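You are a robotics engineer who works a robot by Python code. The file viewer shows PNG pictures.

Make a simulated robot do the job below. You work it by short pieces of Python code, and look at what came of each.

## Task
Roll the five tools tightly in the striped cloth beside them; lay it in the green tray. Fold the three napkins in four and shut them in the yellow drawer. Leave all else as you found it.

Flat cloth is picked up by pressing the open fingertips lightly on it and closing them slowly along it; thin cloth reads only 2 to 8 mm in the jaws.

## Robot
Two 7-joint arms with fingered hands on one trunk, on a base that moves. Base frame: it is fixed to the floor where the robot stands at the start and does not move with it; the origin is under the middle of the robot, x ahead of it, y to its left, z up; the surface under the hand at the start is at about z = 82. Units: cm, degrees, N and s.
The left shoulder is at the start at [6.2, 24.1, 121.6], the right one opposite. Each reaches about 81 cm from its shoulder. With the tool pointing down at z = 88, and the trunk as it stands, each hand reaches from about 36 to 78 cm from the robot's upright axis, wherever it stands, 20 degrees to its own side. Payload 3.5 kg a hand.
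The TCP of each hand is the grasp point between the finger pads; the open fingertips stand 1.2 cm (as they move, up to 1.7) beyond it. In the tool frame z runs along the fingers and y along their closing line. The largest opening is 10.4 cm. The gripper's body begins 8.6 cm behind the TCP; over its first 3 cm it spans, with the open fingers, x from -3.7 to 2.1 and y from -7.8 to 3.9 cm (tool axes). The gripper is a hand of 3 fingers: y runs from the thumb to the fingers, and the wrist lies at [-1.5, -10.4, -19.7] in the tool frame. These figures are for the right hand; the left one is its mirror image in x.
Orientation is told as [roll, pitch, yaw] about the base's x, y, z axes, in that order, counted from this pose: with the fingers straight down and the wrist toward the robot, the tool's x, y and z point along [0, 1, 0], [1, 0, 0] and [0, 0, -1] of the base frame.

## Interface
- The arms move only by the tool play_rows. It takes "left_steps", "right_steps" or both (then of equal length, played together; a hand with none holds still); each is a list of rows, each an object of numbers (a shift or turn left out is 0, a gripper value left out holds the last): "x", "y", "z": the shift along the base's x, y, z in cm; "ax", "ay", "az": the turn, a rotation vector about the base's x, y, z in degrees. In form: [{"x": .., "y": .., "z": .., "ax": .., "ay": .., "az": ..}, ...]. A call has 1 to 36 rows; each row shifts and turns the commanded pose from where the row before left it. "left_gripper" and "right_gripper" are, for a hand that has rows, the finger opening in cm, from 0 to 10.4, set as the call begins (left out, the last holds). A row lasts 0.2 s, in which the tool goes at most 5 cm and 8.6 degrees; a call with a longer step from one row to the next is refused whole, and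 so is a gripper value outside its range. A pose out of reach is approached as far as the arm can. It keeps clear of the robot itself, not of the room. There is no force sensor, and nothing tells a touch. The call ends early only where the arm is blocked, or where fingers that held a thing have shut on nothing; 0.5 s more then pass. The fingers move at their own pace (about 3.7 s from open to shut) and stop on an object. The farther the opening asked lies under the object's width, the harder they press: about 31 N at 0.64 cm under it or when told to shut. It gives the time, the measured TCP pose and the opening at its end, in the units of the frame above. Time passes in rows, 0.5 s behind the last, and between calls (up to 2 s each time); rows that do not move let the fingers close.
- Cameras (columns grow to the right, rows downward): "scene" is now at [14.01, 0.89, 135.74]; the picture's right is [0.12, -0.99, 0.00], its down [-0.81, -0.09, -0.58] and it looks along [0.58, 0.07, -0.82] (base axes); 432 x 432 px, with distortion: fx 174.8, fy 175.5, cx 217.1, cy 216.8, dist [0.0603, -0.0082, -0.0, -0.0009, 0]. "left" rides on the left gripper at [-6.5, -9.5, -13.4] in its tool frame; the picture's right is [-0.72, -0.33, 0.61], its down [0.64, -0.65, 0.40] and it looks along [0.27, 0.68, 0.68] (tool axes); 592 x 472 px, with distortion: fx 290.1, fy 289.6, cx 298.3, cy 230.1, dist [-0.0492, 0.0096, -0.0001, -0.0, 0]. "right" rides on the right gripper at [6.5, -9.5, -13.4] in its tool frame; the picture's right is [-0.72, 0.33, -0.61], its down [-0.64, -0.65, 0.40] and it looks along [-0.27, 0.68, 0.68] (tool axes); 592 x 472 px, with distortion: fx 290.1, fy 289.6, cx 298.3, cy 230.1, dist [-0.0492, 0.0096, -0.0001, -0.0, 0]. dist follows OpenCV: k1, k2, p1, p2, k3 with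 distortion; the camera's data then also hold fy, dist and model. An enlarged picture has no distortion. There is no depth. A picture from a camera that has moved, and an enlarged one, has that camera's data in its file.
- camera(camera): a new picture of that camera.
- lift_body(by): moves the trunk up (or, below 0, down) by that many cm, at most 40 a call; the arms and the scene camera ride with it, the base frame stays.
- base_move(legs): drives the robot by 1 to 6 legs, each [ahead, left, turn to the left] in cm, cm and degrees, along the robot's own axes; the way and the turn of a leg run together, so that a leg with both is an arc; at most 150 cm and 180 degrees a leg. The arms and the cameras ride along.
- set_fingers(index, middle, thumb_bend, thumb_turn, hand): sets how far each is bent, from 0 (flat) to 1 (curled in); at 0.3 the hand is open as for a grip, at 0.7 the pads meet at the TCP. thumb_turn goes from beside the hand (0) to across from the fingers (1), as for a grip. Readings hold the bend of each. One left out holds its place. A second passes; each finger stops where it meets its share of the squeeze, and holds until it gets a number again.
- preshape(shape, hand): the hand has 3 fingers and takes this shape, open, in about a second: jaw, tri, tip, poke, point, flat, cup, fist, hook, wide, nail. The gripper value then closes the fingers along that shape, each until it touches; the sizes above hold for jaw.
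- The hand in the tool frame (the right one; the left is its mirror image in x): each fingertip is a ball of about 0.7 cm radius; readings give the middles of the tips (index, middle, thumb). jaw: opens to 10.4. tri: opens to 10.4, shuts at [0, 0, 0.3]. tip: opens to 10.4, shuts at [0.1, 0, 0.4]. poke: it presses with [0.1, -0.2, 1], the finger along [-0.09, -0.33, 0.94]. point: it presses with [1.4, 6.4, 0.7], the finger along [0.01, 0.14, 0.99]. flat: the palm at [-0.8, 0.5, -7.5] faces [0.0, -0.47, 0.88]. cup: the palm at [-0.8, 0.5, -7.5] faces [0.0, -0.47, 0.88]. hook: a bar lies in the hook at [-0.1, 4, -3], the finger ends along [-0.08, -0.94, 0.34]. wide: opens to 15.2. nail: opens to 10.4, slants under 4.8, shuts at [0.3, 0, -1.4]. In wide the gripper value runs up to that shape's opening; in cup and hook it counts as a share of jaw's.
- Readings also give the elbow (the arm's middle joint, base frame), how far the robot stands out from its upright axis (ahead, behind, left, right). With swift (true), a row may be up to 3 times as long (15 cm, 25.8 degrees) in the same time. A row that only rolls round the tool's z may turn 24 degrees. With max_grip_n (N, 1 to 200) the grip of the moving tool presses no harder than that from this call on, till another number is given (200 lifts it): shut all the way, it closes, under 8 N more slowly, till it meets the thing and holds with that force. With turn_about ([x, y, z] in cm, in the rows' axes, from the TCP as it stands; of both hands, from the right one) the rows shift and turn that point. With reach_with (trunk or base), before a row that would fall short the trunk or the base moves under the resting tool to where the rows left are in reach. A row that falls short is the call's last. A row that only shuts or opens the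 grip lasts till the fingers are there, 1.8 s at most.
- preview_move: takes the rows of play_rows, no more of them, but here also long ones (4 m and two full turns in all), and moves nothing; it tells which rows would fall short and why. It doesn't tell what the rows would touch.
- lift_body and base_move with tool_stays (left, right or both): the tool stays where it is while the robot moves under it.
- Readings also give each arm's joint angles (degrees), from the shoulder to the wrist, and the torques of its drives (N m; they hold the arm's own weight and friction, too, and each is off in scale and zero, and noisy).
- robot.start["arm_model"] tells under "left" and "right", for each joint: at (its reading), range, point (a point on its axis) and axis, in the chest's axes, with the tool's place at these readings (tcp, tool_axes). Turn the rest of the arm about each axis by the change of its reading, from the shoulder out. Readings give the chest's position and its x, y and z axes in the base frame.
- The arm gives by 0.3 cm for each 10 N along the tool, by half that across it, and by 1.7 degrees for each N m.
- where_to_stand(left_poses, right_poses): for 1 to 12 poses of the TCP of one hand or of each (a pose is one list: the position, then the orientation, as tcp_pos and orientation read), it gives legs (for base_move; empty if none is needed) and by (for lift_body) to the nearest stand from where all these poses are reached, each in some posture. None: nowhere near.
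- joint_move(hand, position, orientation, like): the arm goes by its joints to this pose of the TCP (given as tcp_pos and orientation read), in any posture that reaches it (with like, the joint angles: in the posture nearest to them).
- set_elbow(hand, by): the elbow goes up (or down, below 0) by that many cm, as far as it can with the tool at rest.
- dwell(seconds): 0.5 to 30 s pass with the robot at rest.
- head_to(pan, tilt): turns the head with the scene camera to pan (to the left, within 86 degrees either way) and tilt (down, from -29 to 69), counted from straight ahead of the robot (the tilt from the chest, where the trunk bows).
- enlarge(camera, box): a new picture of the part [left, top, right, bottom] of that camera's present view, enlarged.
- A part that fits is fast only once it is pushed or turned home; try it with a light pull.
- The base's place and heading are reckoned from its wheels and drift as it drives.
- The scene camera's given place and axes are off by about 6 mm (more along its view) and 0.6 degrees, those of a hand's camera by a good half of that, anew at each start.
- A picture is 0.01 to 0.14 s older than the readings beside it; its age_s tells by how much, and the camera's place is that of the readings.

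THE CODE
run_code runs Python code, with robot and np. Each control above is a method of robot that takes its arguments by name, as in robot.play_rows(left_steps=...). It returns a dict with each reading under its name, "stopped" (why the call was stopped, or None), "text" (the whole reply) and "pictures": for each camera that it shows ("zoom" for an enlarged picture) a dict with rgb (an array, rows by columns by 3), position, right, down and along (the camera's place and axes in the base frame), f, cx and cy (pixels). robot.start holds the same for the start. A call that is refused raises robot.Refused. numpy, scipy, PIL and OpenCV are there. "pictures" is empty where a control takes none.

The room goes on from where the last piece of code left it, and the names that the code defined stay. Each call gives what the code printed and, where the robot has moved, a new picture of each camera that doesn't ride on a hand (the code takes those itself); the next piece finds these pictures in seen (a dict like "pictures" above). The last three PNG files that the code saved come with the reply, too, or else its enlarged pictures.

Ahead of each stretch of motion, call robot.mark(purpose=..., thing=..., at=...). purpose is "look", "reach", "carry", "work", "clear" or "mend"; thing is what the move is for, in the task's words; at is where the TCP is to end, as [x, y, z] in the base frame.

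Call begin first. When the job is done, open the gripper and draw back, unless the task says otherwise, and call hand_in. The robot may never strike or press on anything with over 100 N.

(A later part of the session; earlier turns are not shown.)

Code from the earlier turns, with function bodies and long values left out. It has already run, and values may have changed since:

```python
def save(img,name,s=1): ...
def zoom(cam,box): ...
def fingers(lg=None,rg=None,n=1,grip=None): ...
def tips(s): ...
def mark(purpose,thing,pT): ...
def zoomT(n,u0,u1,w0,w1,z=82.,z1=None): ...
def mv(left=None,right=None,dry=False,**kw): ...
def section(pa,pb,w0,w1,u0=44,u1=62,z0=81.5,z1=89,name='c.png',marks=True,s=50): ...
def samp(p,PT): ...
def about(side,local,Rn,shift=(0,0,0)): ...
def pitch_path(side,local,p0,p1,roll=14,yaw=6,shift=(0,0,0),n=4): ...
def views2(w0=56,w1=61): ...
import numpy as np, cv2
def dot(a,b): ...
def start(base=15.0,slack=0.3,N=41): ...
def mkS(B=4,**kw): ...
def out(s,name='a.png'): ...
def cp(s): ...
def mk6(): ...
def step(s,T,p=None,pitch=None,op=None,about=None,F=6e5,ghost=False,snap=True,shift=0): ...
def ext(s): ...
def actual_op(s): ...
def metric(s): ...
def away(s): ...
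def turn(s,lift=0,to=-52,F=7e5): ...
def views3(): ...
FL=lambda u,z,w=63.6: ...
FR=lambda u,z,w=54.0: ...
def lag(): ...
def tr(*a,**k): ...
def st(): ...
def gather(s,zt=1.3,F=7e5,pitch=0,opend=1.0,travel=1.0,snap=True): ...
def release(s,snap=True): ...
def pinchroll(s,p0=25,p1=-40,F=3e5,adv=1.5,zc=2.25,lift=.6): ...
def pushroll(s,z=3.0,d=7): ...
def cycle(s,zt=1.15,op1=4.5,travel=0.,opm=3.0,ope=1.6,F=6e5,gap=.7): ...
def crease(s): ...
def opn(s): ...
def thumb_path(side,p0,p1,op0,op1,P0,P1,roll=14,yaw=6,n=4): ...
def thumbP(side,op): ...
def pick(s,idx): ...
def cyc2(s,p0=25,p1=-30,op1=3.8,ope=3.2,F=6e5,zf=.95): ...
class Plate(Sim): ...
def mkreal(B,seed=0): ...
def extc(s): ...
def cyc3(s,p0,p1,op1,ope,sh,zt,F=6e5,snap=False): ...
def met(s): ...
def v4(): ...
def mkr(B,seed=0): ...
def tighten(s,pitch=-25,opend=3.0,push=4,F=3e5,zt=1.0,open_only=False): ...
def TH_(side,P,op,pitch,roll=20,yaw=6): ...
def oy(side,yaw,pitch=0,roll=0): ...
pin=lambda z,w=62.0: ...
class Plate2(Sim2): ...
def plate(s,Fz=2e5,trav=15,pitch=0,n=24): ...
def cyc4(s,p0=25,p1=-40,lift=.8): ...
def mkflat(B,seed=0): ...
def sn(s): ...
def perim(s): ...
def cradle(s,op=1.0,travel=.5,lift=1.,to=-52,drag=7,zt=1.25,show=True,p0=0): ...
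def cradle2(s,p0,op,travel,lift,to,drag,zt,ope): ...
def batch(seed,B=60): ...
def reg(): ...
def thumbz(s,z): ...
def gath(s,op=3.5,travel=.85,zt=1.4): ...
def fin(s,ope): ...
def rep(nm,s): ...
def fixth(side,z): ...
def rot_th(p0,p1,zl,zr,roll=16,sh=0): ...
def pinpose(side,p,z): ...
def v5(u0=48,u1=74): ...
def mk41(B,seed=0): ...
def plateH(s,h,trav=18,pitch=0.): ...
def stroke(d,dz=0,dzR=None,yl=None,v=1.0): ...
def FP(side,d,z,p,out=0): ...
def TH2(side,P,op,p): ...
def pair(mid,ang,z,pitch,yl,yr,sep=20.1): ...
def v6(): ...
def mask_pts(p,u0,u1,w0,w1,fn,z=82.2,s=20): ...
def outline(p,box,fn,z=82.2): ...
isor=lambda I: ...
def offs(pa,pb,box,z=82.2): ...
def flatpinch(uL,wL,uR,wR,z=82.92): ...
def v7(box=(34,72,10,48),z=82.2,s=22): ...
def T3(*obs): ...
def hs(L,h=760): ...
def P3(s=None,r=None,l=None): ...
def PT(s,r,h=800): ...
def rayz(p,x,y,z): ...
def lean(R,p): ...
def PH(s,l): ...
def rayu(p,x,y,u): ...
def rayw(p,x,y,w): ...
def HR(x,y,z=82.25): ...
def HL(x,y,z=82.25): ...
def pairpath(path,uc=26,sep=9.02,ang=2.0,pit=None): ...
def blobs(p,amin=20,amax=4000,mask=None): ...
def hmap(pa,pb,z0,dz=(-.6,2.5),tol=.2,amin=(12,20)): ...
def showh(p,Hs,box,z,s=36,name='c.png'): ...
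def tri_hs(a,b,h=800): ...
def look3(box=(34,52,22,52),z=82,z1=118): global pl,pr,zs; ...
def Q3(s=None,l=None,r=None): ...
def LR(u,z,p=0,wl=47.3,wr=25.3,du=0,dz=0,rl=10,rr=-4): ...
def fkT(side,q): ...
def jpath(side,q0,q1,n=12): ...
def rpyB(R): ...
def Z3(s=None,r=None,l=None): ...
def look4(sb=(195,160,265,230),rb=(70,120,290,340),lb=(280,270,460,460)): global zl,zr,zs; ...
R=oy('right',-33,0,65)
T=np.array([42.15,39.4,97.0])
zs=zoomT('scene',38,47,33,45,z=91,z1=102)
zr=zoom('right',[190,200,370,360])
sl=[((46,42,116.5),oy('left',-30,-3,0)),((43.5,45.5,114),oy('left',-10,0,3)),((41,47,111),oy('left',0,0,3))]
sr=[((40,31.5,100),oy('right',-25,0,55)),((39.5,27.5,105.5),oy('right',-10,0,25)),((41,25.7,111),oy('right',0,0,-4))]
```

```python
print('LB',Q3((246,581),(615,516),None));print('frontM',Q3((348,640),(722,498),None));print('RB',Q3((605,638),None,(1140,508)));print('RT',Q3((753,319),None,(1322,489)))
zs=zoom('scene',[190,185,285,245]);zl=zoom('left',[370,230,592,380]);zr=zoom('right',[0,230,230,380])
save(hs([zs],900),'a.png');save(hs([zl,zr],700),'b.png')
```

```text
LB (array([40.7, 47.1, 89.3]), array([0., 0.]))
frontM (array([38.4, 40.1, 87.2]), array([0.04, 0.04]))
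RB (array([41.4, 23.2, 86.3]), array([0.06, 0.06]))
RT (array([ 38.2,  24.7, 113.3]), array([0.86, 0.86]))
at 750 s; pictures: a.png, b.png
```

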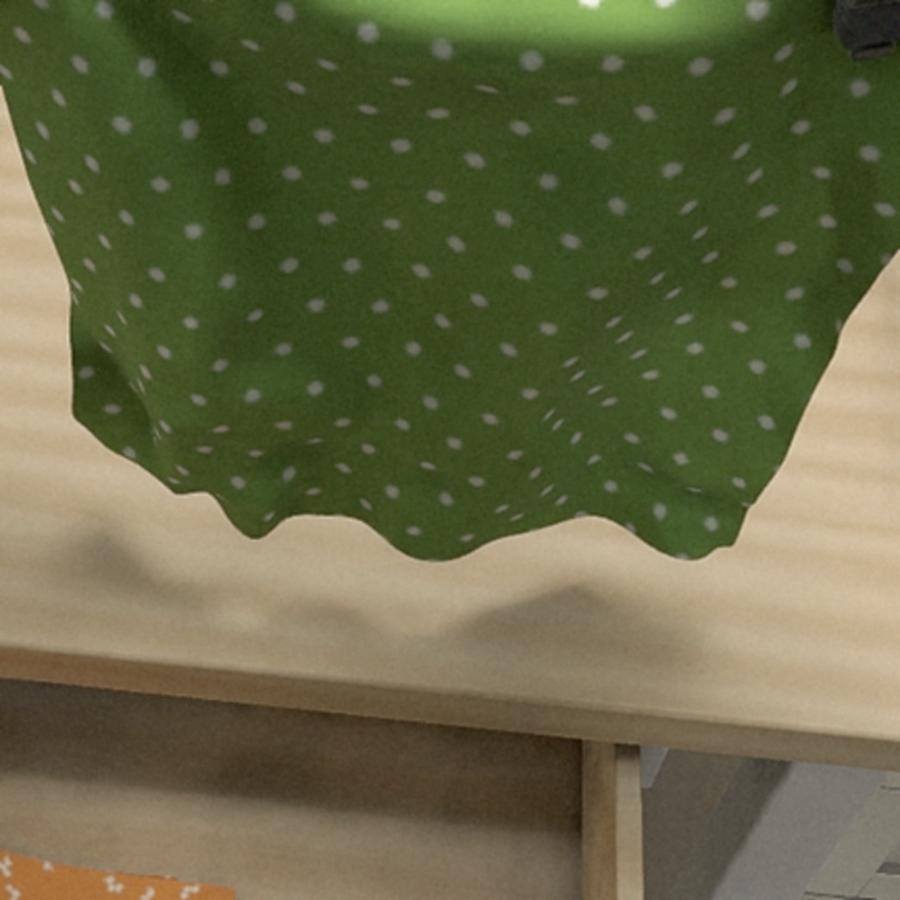

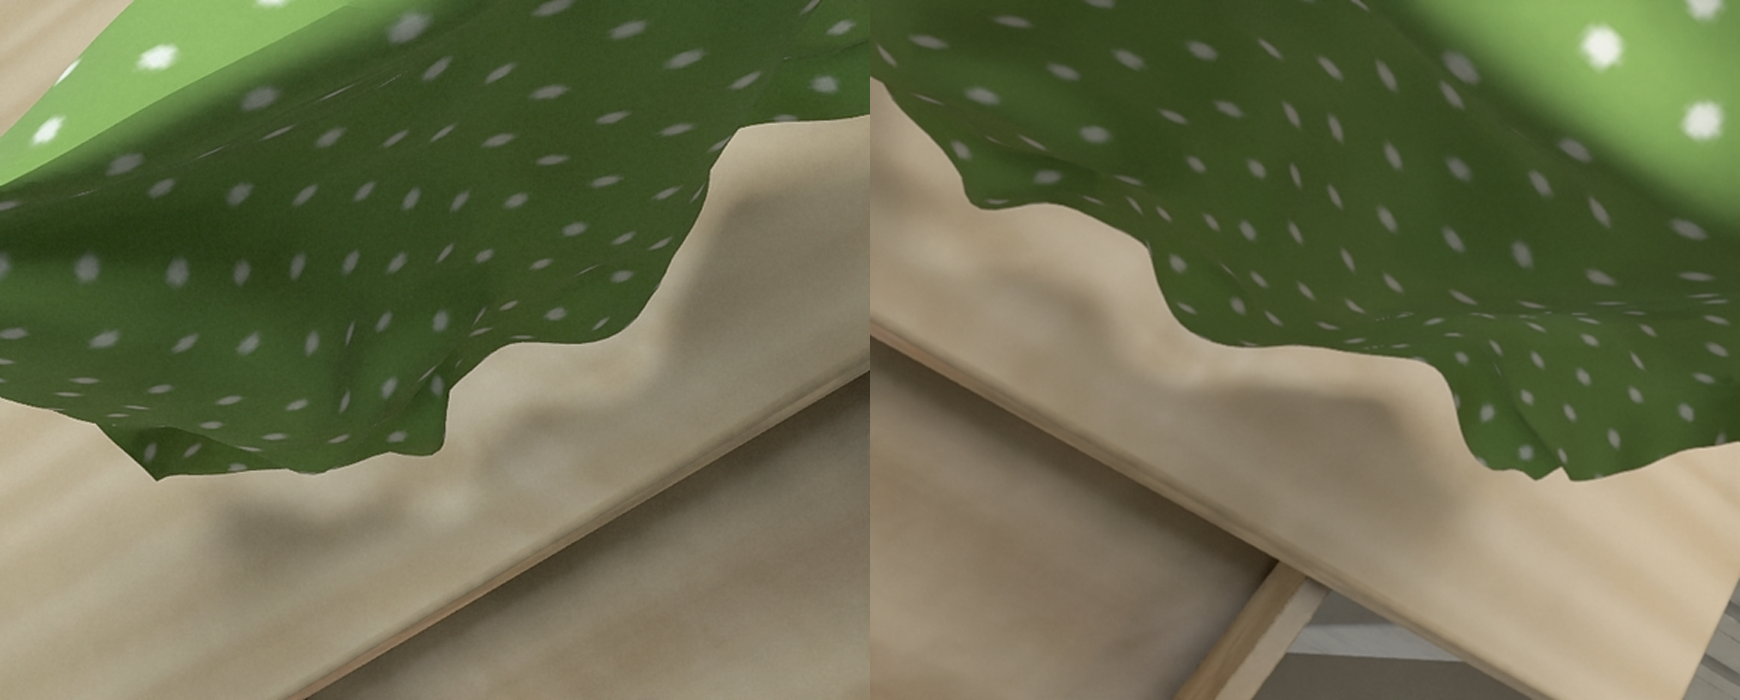

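```python
kw=dict(wl=47.3,wr=25.5,rl=3,rr=-2)
seq=[LR(36,109.5,-8,**kw),LR(33,105.5,-10,**kw),LR(33.5,103.3,-8,**kw),LR(38,103.2,-4,**kw),LR(44.5,102.2,0,**kw),LR(50,99,0,**kw),LR(54.5,97.6,0,**kw)]
sl=[a for a,b in seq];sr=[b for a,b in seq]
r=mv(sl,sr,dry=True)
```

```text
left q [ 82.  28. -77.  87.  47. -73.  60.] elb end [ 26.  71. 115.] max w 77.2 min z 115.2 err 1.2
right q [ 83.  24. -79.  86.  44. -79.  63.] elb end [ 28.   2. 116.] max w 1.7 min z 115.6 err 0.0
11 rows: left hand would fall short: row 4 (row 4: joint 4 at its end (1 is at the shoulder); short by 1.6 cm and 0.0 degrees; another posture of the arm reaches the last pose; with reach_with the robot looks for a place from which the rows are in reach)
left fingertips at the last pose, as now bent (base frame): [[71.9, 7.0, 97.3], [72.5, 8.5, 97.2], [71.1, 8.2, 97.4]]
right fingertips at the last pose, as now bent (base frame): [[59.8, -9.8, 97.2], [58.7, -11.1, 97.2], [58.5, -9.7, 97.2]]
at 750 s; pictures: scene
```

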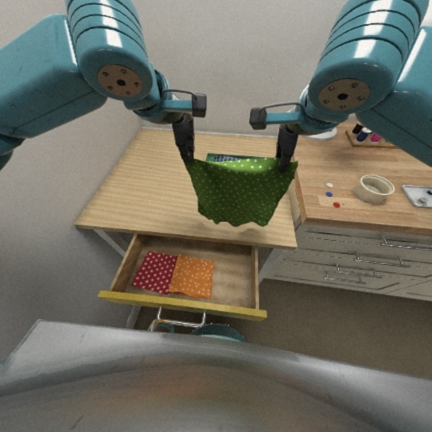

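```python
seq=[LR(36,108.5,-3,**kw),LR(33.8,105.5,-2,**kw),LR(34.2,103.3,0,**kw),LR(38,103.2,0,**kw),LR(44.5,102.2,0,**kw),LR(50,99,0,**kw),LR(54.5,97.6,0,**kw)]
sl=[a for a,b in seq];sr=[b for a,b in seq]
r=mv(sl,sr,dry=True,v=1.8,blend=1.5)
```

```text
left q [ 81.  28. -76.  87.  46. -73.  59.] elb end [ 26.  71. 115.] max w 77.0 min z 114.9 err 0.0
right q [ 81.  23. -75.  86.  42. -81.  61.] elb end [ 28.   2. 115.] max w 1.9 min z 114.5 err 0.0
19 rows: every row is in reach
left fingertips at the last pose, as now bent (base frame): [[71.9, 7.0, 97.3], [72.5, 8.5, 97.2], [71.1, 8.2, 97.4]]
right fingertips at the last pose, as now bent (base frame): [[59.8, -9.8, 97.2], [58.7, -11.1, 97.2], [58.4, -9.7, 97.2]]
at 750 s; pictures: scene
```

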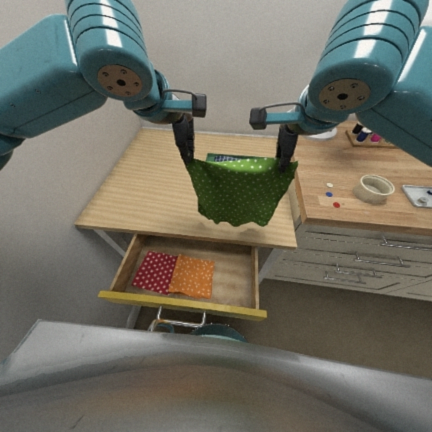

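```python
mark('work','green napkin',(54.5,25.5,97.6))
mv(sl,sr,v=1.8,blend=1.5,hold=1)
pl,pr,zs=v7((32,62,18,54))
```

```text
t 754.0 stop None | base [-6.6 34.7] 1.1 out [66.0, 24.0, 43.0, 40.0] chest [ -2.4  34.8 122. ]
  left [54.71 47.34 97.79] [-2.9 -0.3 -0.4] w 0.0 [0.71, 0.72, 0.7, 1.0] elb [ 26.  71. 115.] q [ 81.  28. -75.  87.  46. -73.  58.]
  right [54.51 25.55 97.65] [-1.8  0.   0. ] w 0.0 [0.7, 0.71, 0.7, 1.0] elb [ 29.   1. 119.] q [ 91.  25. -89.  86.  50. -73.  68.]
at 754 s; pictures: scene, c.png, a.png
```

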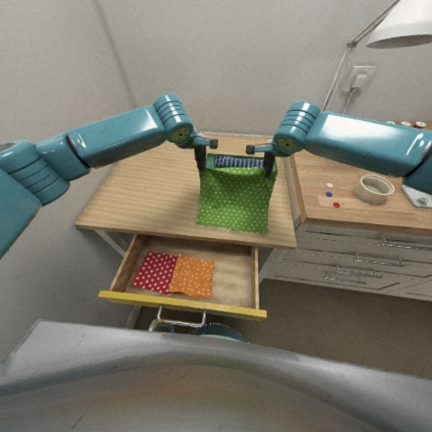

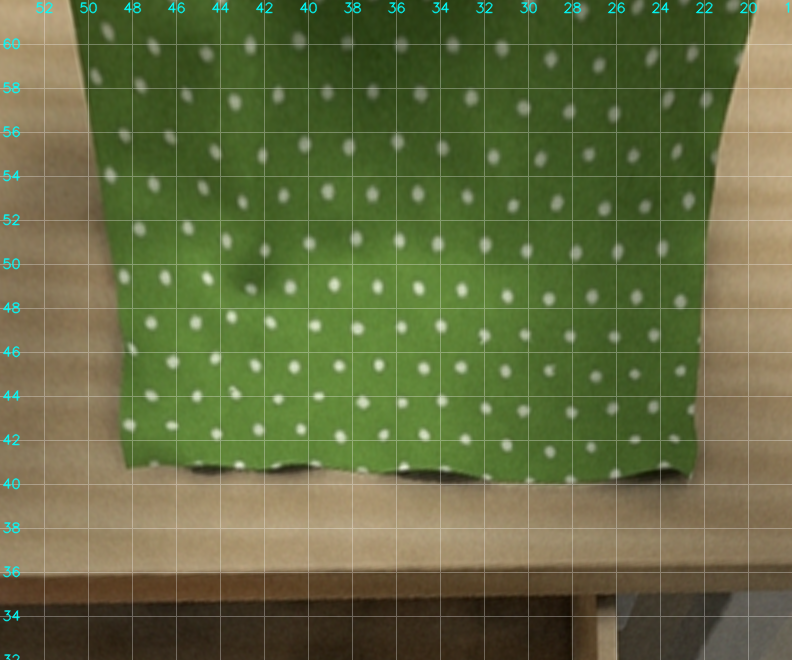

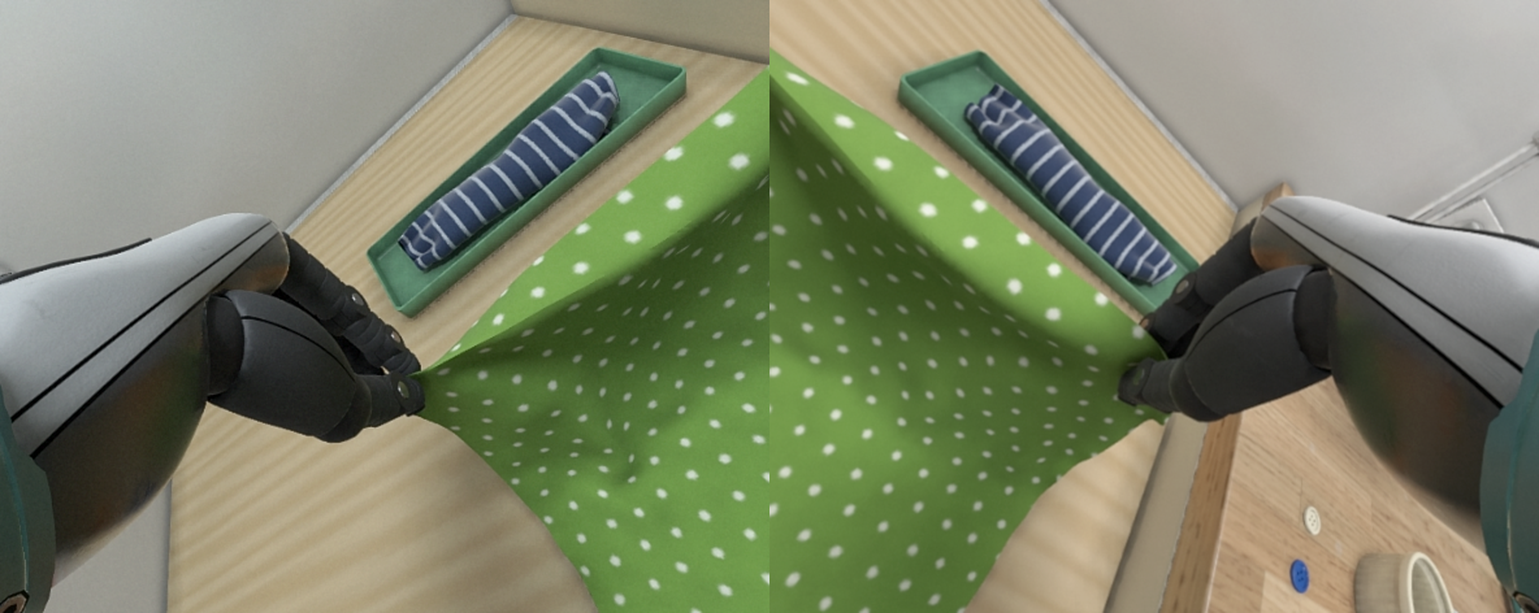

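```python
kw=dict(wl=47.0,wr=25.3,rl=3,rr=-2)
seq=[LR(55,95,-3,**kw),LR(53.5,93,-8,**kw),LR(50,91.2,-15,**kw),LR(46.5,88,-23,**kw),LR(44.2,84.2,-30,du=-.3,**kw)]
sl=[a for a,b in seq];sr=[b for a,b in seq]
r=mv(sl,sr,dry=True,v=1.5,blend=1.5)
mark('work','green napkin',(43.9,25.3,84.2))
mv(sl,sr,v=1.5,blend=1.5,hold=1)
pl,pr,zs=v7((32,62,18,54))
```

```text
left q [ 51.  37. -89. 110. -23. -71.  97.] elb end [ 17.  75. 103.] max w 75.4 min z 103.4 err 0.0
right q [  67.   29. -109.  109.  -15.  -86.  108.] elb end [ 24.  -1. 107.] max w 1.4 min z 107.1 err 0.0
13 rows: every row is in reach
left fingertips at the last pose, as now bent (base frame): [[63.4, 12.6, 84.1], [64.1, 14.0, 83.9], [62.7, 13.6, 83.5]]
right fingertips at the last pose, as now bent (base frame): [[51.2, -4.0, 83.9], [50.0, -5.3, 83.9], [49.9, -4.0, 83.4]]
t 757.9 stop None | base [-6.6 34.7] 1.1 out [54.0, 24.0, 46.0, 43.0] chest [ -2.4  34.8 121.8]
  left [44.43 47.   84.36] [ -2.9 -30.2  -0.4] w 0.0 [0.71, 0.72, 0.7, 1.0] elb [ 17.  75. 103.] q [ 52.  37. -89. 110. -23. -70.  97.]
  right [43.98 25.29 84.17] [ -1.6 -30.   -0.2] w 0.0 [0.7, 0.71, 0.7, 1.0] elb [ 24.  -1. 107.] q [  67.   30. -108.  109.  -15.  -86.  108.]
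at 758 s; pictures: scene, c.png, a.png
```

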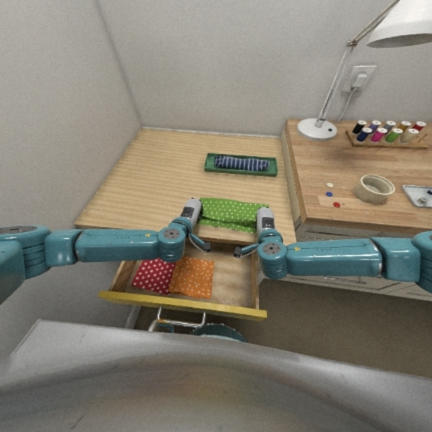

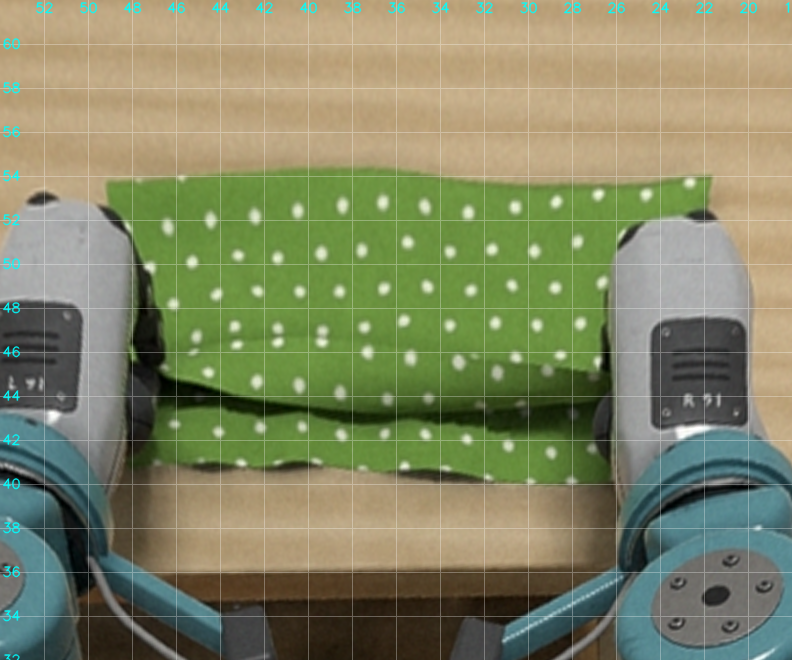

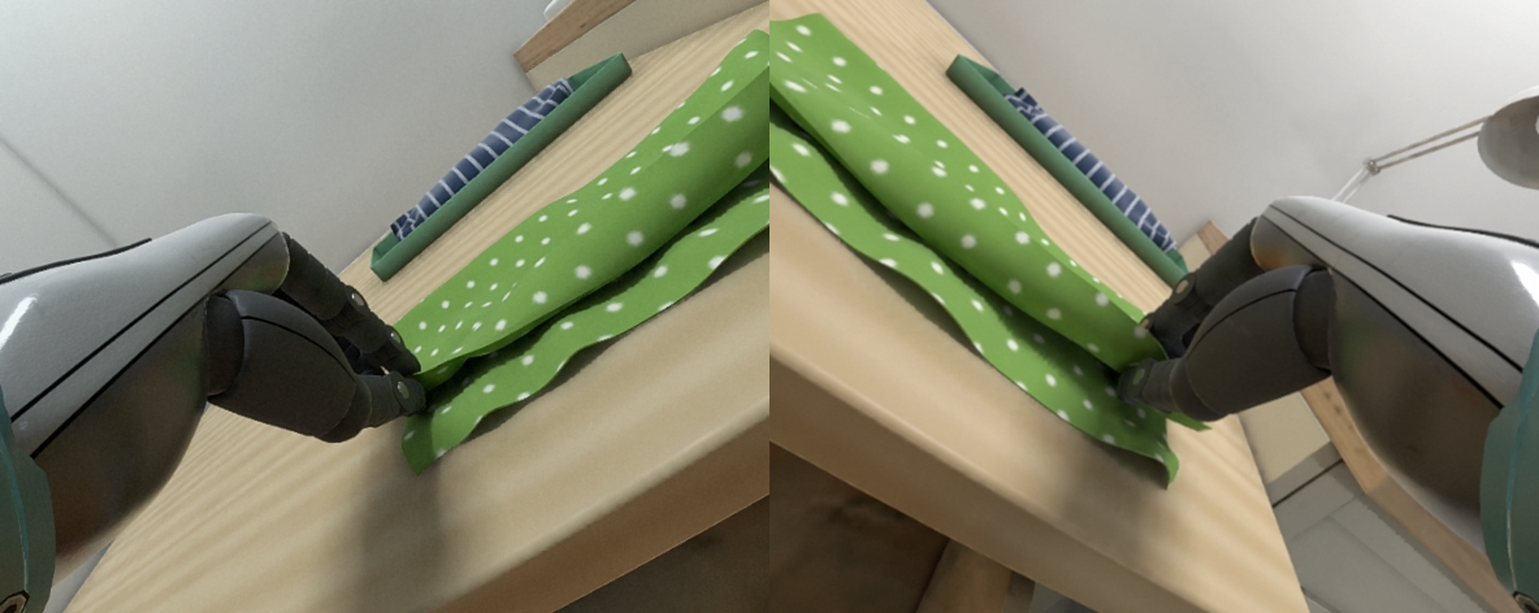

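```python
mark('clear','green napkin',(41,50,88))
fingers(lg=2.2,n=3)
sl=[((42.6,48.3,85.0),oy('left',0,-30,3)),((40.5,50.5,88),oy('left',0,-28,5))]
sr=[((43.7,25.2,84.2),oy('right',0,-36,-2)),((43.5,25.2,84.2),oy('right',0,-40,-2))]
r=mv(sl,sr,dry=True,v=1.2)
for s,(p,R_) in (('right',sr[-1]),): print('cam',np.array(p)+R_@[6.5,-9.5,-13.4],'wrist',np.array(p)+R_@[-1.5,-10.4,-19.7],'body',np.array(p)+R_@[0,-7.8,-8.6])
pl,pr,zs=v7((32,62,18,54))
```

```text
left q [ 52.  49. -88. 126. -19. -72.  96.] elb end [ 15.  80. 106.] max w 80.0 min z 103.3 err 0.0
right q [  63.   28. -112.  107.  -28.  -91.  113.] elb end [ 23.  -1. 105.] max w -0.5 min z 105.4 err 0.0
6 rows: every row is in reach
left fingertips at the last pose, as now bent (base frame): [[63.3, 16.7, 88.7], [64.4, 18.1, 88.5], [61.0, 19.1, 87.0]]
right fingertips at the last pose, as now bent (base frame): [[50.8, -3.9, 84.0], [49.7, -5.2, 83.9], [49.7, -3.9, 83.2]]
cam [27.76028511 32.16369363 88.17848541] wrist [22.84428634 24.38843384 92.63699316] body [32.00024739 25.50013567 85.77022563]
at 759 s; pictures: scene, c.png, a.png
```

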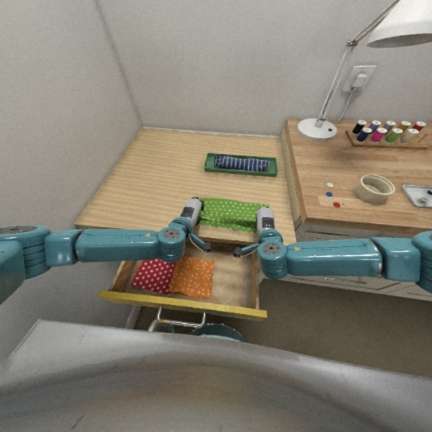

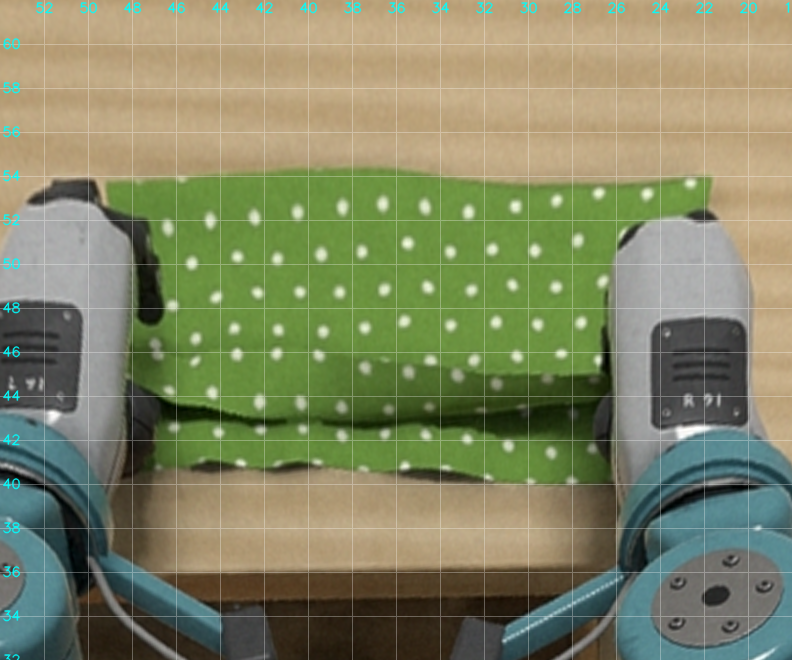

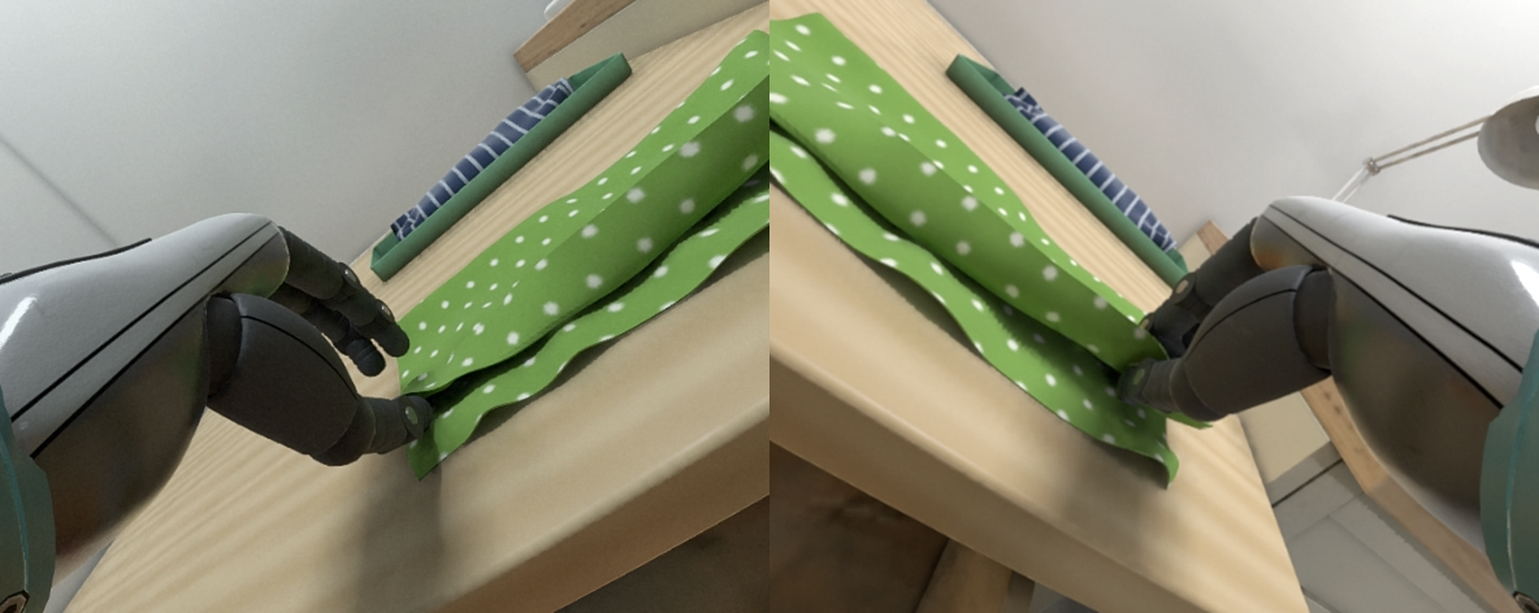

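```python
print(tips('left').round(2),tips('right').round(2))
zs=zoomT('scene',39,50,33,50,z=82,z1=85);zl=zoom('left',[270,130,520,380]);save(hs([zs,zl],800),'a.png')
```

```text
[[46.18 46.43 84.87]
 [46.17 48.03 85.  ]
 [42.94 46.99 83.14]] [[44.33 25.87 83.88]
 [44.13 24.12 83.81]
 [43.27 25.16 83.31]]
at 759 s; pictures: a.png
```

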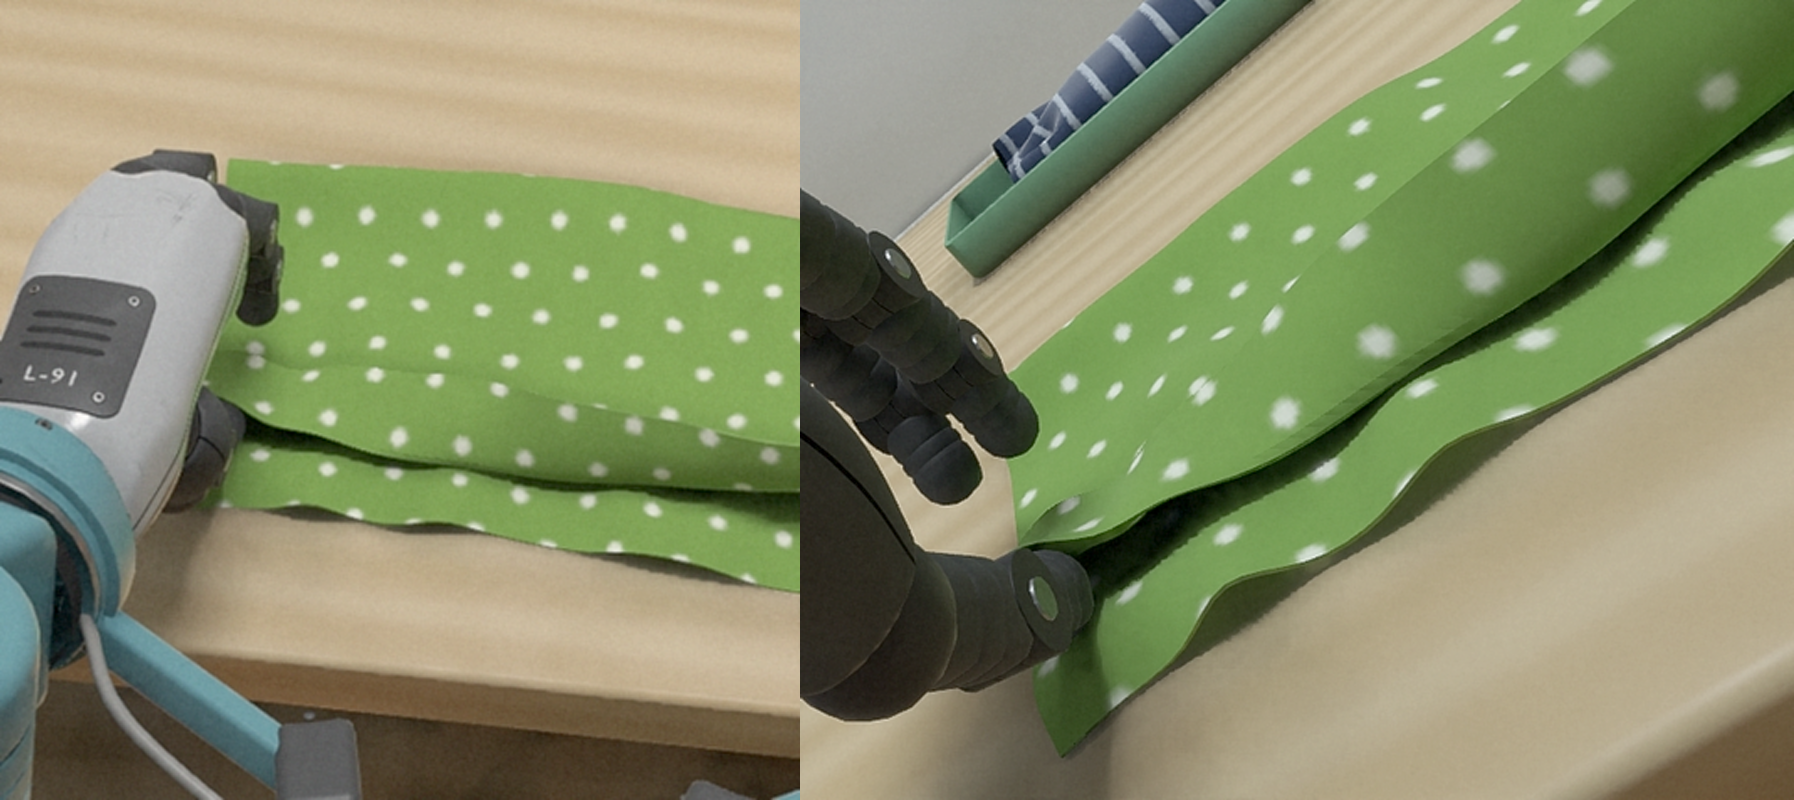

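```python
for nm,s,l in [('e1',(255,362),(1068,504)),('e2',(311,376),(1137,460)),('e3',(375,375),(1202,390)),('e4',(435,380),(1272,319)),('e5',(499,389),(1353,236)),('e6',(568,412),(1470,155)),('e7',(634,425),(1585,65)),('f1',(264,407),(1087,526)),('f2',(330,417),(1177,468)),('f3',(399,437),(1285,412)),('f4',(462,446),(1377,342)),('f5',(524,458),(1482,276))]:
    p,res=Z3(s,None,(l[0]-800,l[1]));print(nm,p,res)
```

```text
e1 [45.3 46.6 82.9] [0.06 0.06]
e2 [45.  44.9 82.9] [0.08 0.08]
e3 [45.  43.  83.3] [0.07 0.07]
e4 [44.7 41.1 83.8] [0.09 0.09]
e5 [44.2 39.2 84.4] [0.09 0.09]
e6 [43.5 37.2 84.6] [0.09 0.09]
e7 [43.1 35.3 84.9] [0.1 0.1]
f1 [43.5 46.  83.3] [0.03 0.03]
f2 [43.5 44.1 83.2] [0.06 0.06]
f3 [43.1 42.  83. ] [0.08 0.08]
f4 [42.9 40.1 83.3] [0.09 0.09]
f5 [42.7 38.3 83.3] [0.11 0.11]
at 759 s; pictures: none, as the robot has not moved
```

```python
mark('work','green napkin hem',(43.2,42,87))
sl=[((43.2,47.6,85.6),oy('left',0,-24,3)),((43.2,42,87.5),oy('left',0,-4,1))]
sr=[((43.7,25.2,84.2),oy('right',0,-36,-2)),((43.4,25.1,84.2),oy('right',0,-40,-2))]
mv(sl,sr,v=1.3,lg=6.5,blend=1.5,hold=1);print(tips('left').round(2))
pl,pr,zs=v7((32,62,18,54))
```

```text
t 761.4 stop None | base [-6.6 34.7] 1.1 out [57.0, 24.0, 41.0, 42.0] chest [ -2.4  34.8 121.9]
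  left [43.43 41.97 87.65] [-1.3 -4.4 -0.1] w 6.42 [0.45, 0.45, 0.46, 1.0] elb [ 23.  71. 107.] q [ 64.  27. -81. 108.  20. -82.  80.]
  right [43.4  25.07 84.2 ] [ -2.1 -40.   -0.1] w 0.0 [0.7, 0.71, 0.7, 1.0] elb [ 23.  -1. 106.] q [  64.   28. -113.  107.  -28.  -92.  113.]
[[47.41 41.42 87.56]
 [47.43 43.09 87.57]
 [39.45 41.98 87.02]]
at 762 s; pictures: scene, c.png, a.png
```

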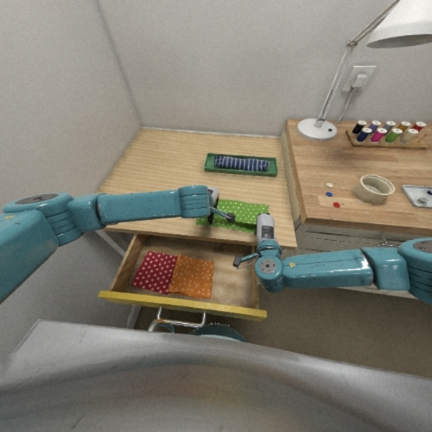

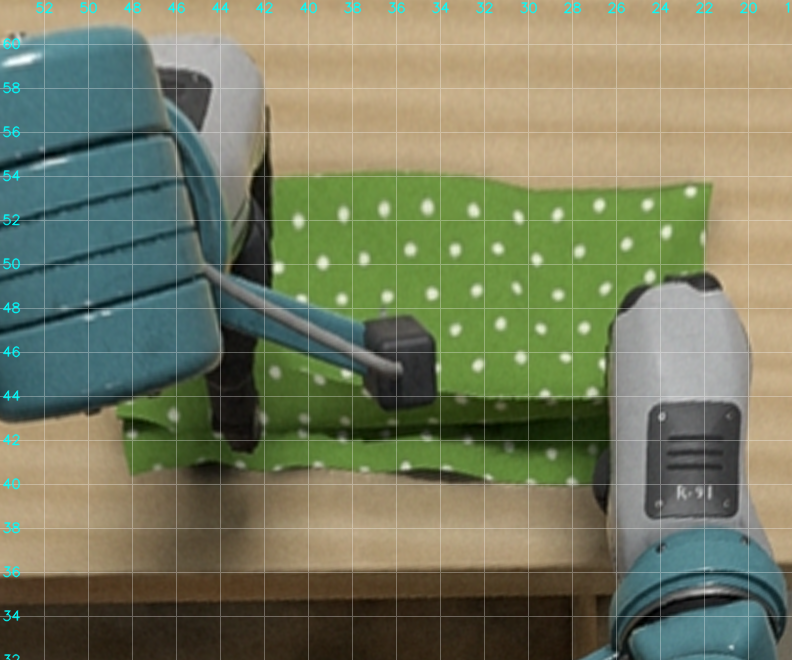

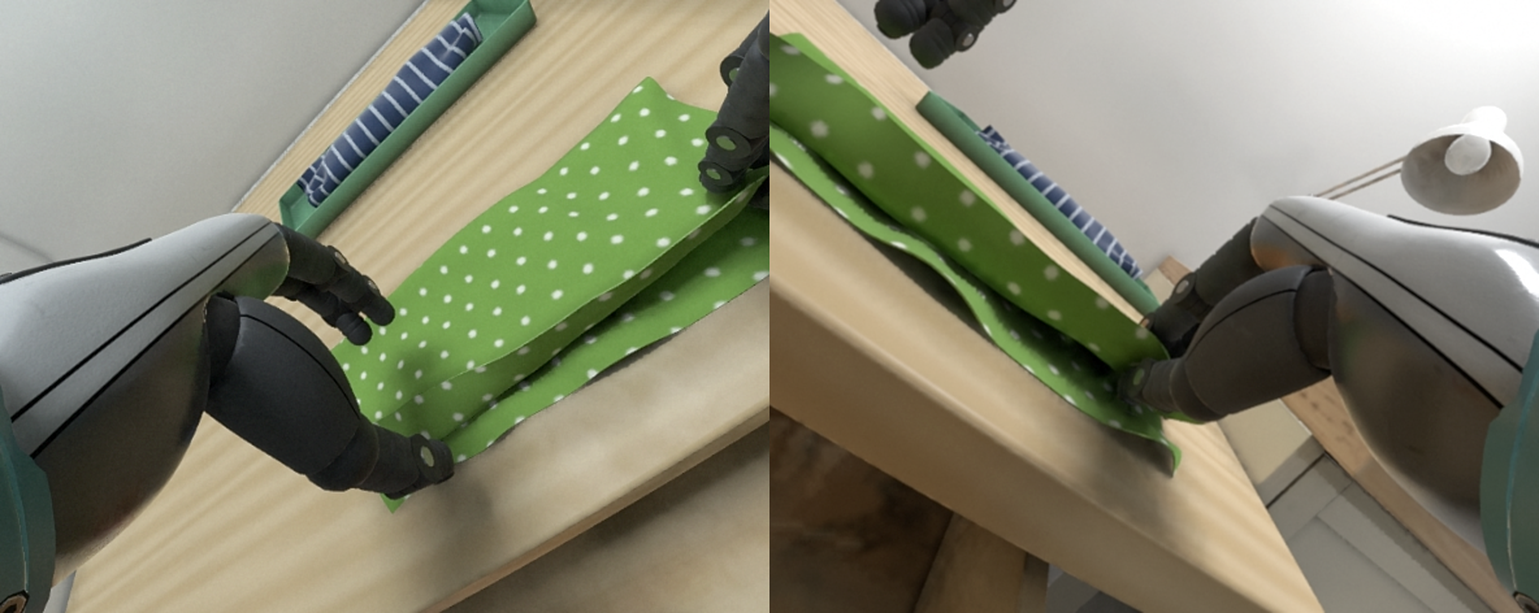

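```python
RS=oy('left',0,3,1)
mv(left=[((43.0,40.6,83.85),RS)],v=1.5,quiet=True);print(tips('left').round(2))
mv(left=[((40.2,40.8,83.85),RS),((39,42,83.9),RS)],v=.7,blend=1,hold=0);print(tips('left').round(2))
pl,pr,zs=v7((32,62,18,54))
```

```text
[[47.08 40.   83.43]
 [47.1  41.67 83.44]
 [39.11 40.56 83.9 ]]
t 764.7 stop None | base [-6.6 34.7] 1.1 out [53.0, 24.0, 42.0, 42.0] chest [ -2.4  34.8 122. ]
  left [39.15 41.98 84.06] [-1.2  2.7 -0.1] w 6.42 [0.45, 0.45, 0.46, 1.0] elb [ 22.  71. 105.] q [ 60.  28. -83. 109.  23. -83.  81.]
  right [43.4  25.07 84.19] [ -2.1 -40.   -0.1] w 0.0 [0.7, 0.71, 0.7, 1.0] elb [ 23.  -1. 106.] q [  64.   28. -113.  107.  -28.  -91.  113.]
[[43.09 41.43 83.48]
 [43.11 43.1  83.49]
 [35.12 41.99 83.93]]
at 765 s; pictures: scene, c.png, a.png
```

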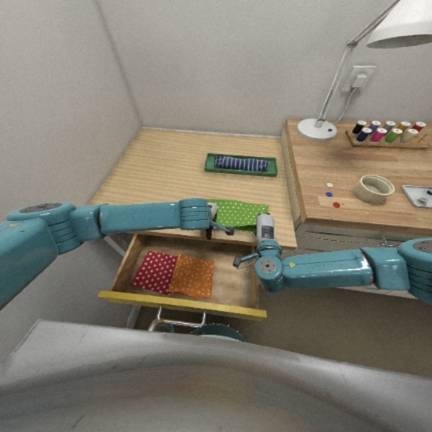

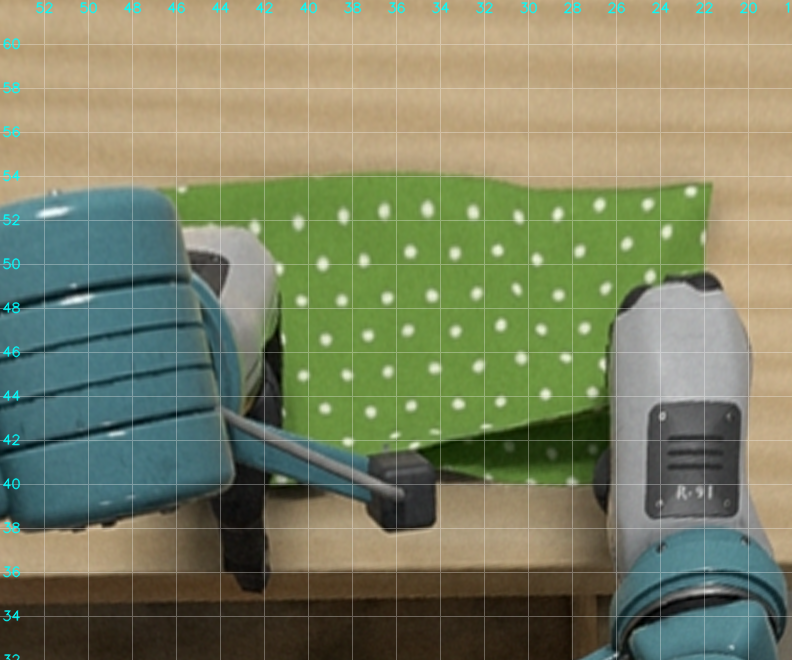

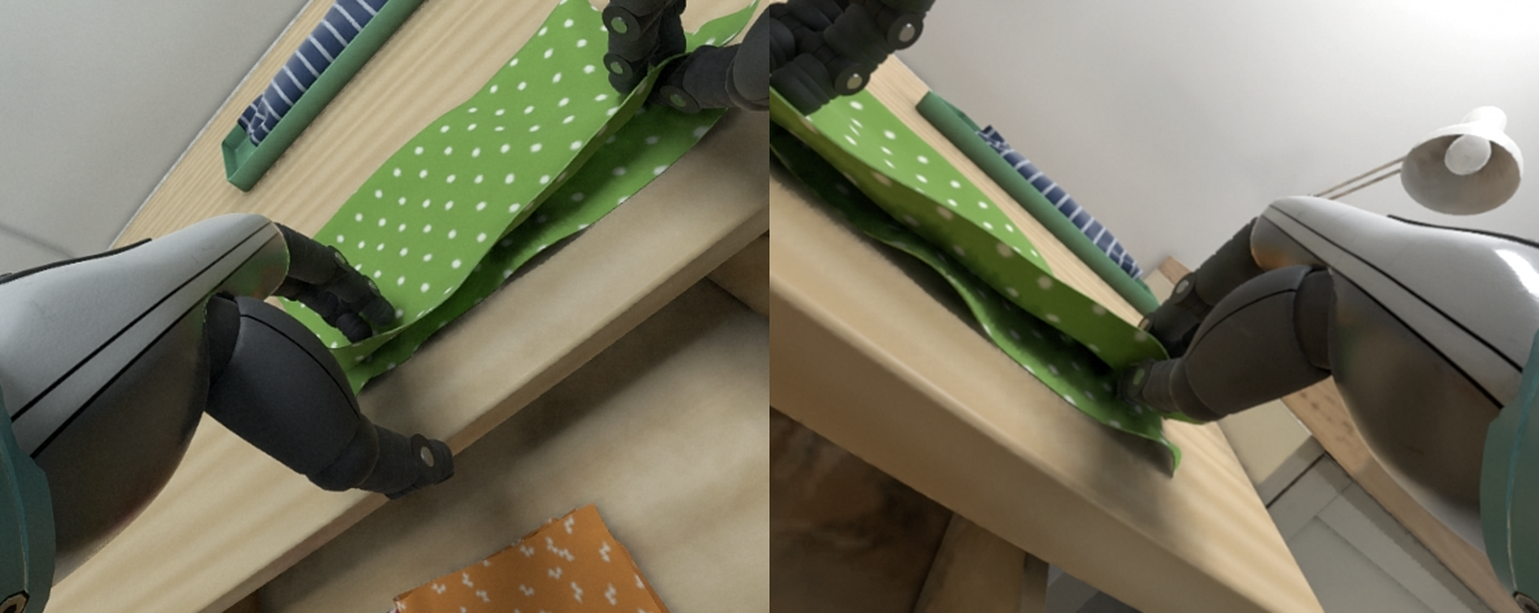

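```python
mv(left=[((38.4,44.6,83.7),RS),((37.4,46.4,83.7),RS),((36.6,47.5,84.6),RS),((38,48,91),oy('left',-12,0,1))],v=.9,blend=1)
pl,pr,zs=v7((32,62,18,54))
```

```text
t 768.7 stop None | base [-6.6 34.7] 1.1 out [52.0, 24.0, 50.0, 42.0] chest [ -2.4  34.8 121.9]
  left [38.14 48.06 91.19] [ -1.   -0.2 -12. ] w 6.42 [0.45, 0.45, 0.46, 1.0] elb [ 19.  79. 111.] q [ 68.  45. -80. 125.  33. -76.  69.]
  right [43.4  25.07 84.18] [ -2.1 -40.   -0.1] w 0.0 [0.7, 0.71, 0.7, 1.0] elb [ 23.  -1. 106.] q [  64.   28. -113.  107.  -28.  -91.  113.]
at 769 s; pictures: scene, c.png, a.png
```

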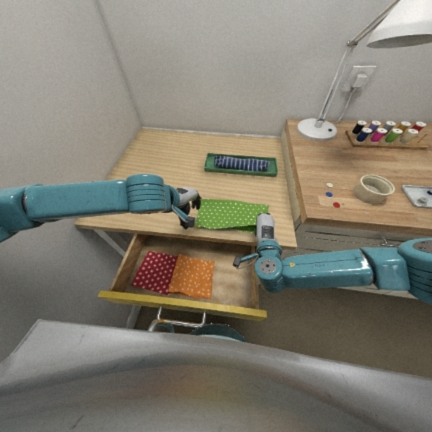

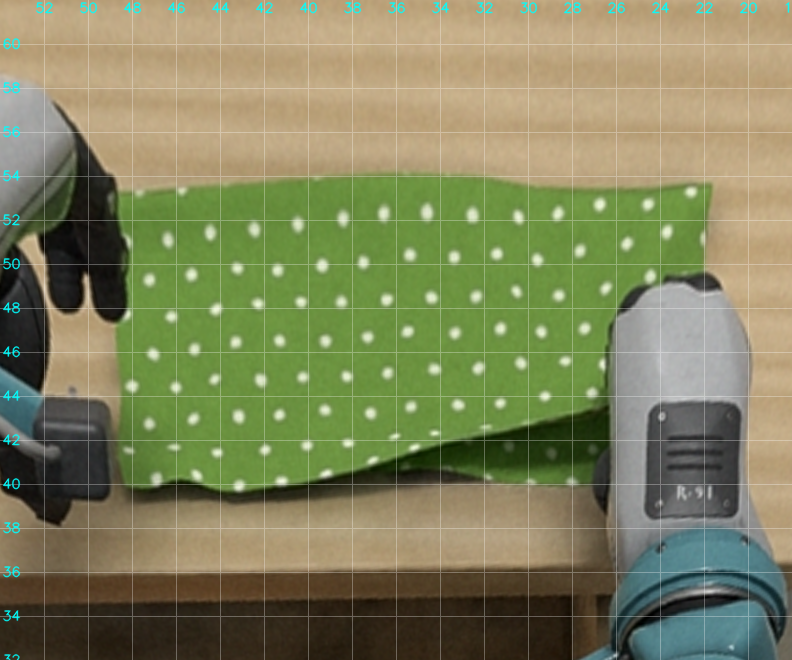

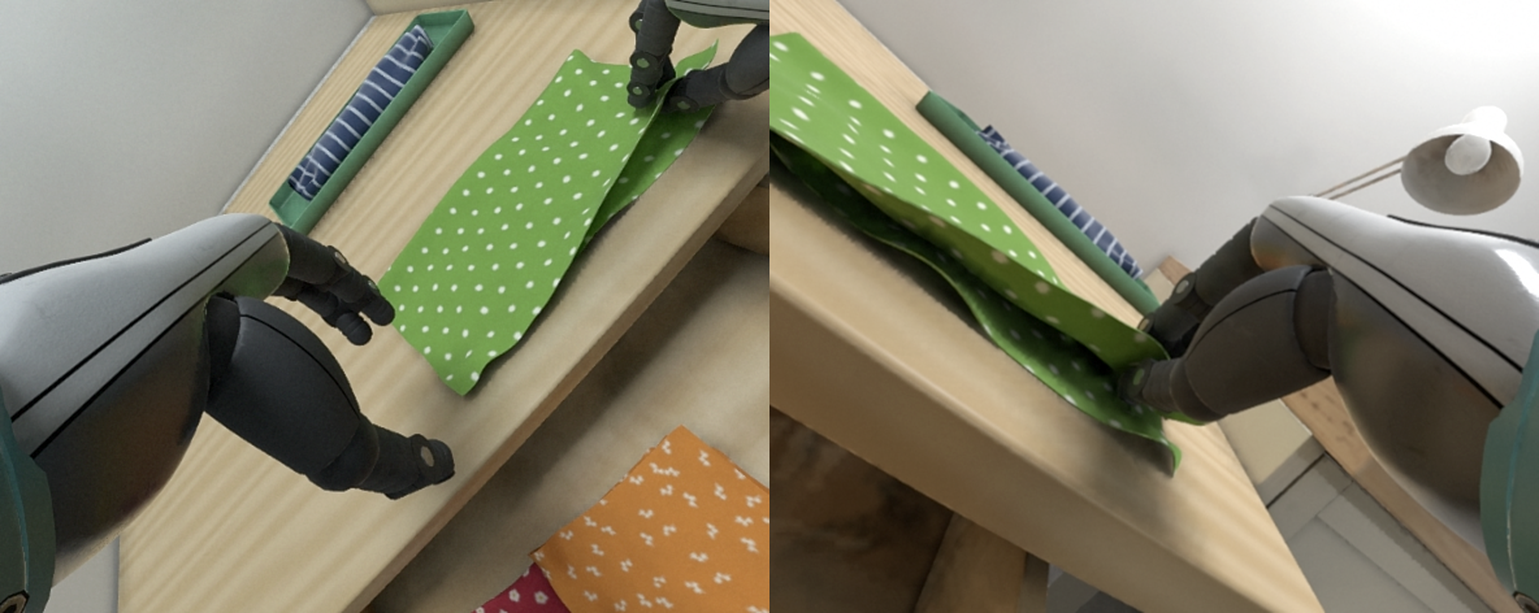

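```python
mark('clear','green napkin',(41.5,23,93))
fingers(rg=1.8,n=3)
mv(right=[((40,24,85.6),oy('right',0,-38,-2)),((38.5,23,88.5),oy('right',0,-30,0)),((41.5,23,93),oy('right',10,-18,0))],v=1.8,blend=1.5)
pl,pr,zs=v7((32,62,18,54))
```

```text
t 772.2 stop None | base [-6.6 34.7] 1.1 out [53.0, 24.0, 50.0, 50.0] chest [ -2.4  34.8 121.9]
  left [38.13 48.04 91.16] [ -1.   -0.1 -11.9] w 6.42 [0.45, 0.45, 0.46, 1.0] elb [ 19.  79. 111.] q [ 67.  45. -80. 125.  33. -76.  69.]
  right [41.49 22.99 92.97] [ -0.1 -18.   10.2] w 1.88 [0.63, 0.63, 0.63, 1.0] elb [ 23.  -8. 115.] q [  83.   45. -104.  129.   10.  -74.   93.]
at 772 s; pictures: scene, c.png, a.png
```

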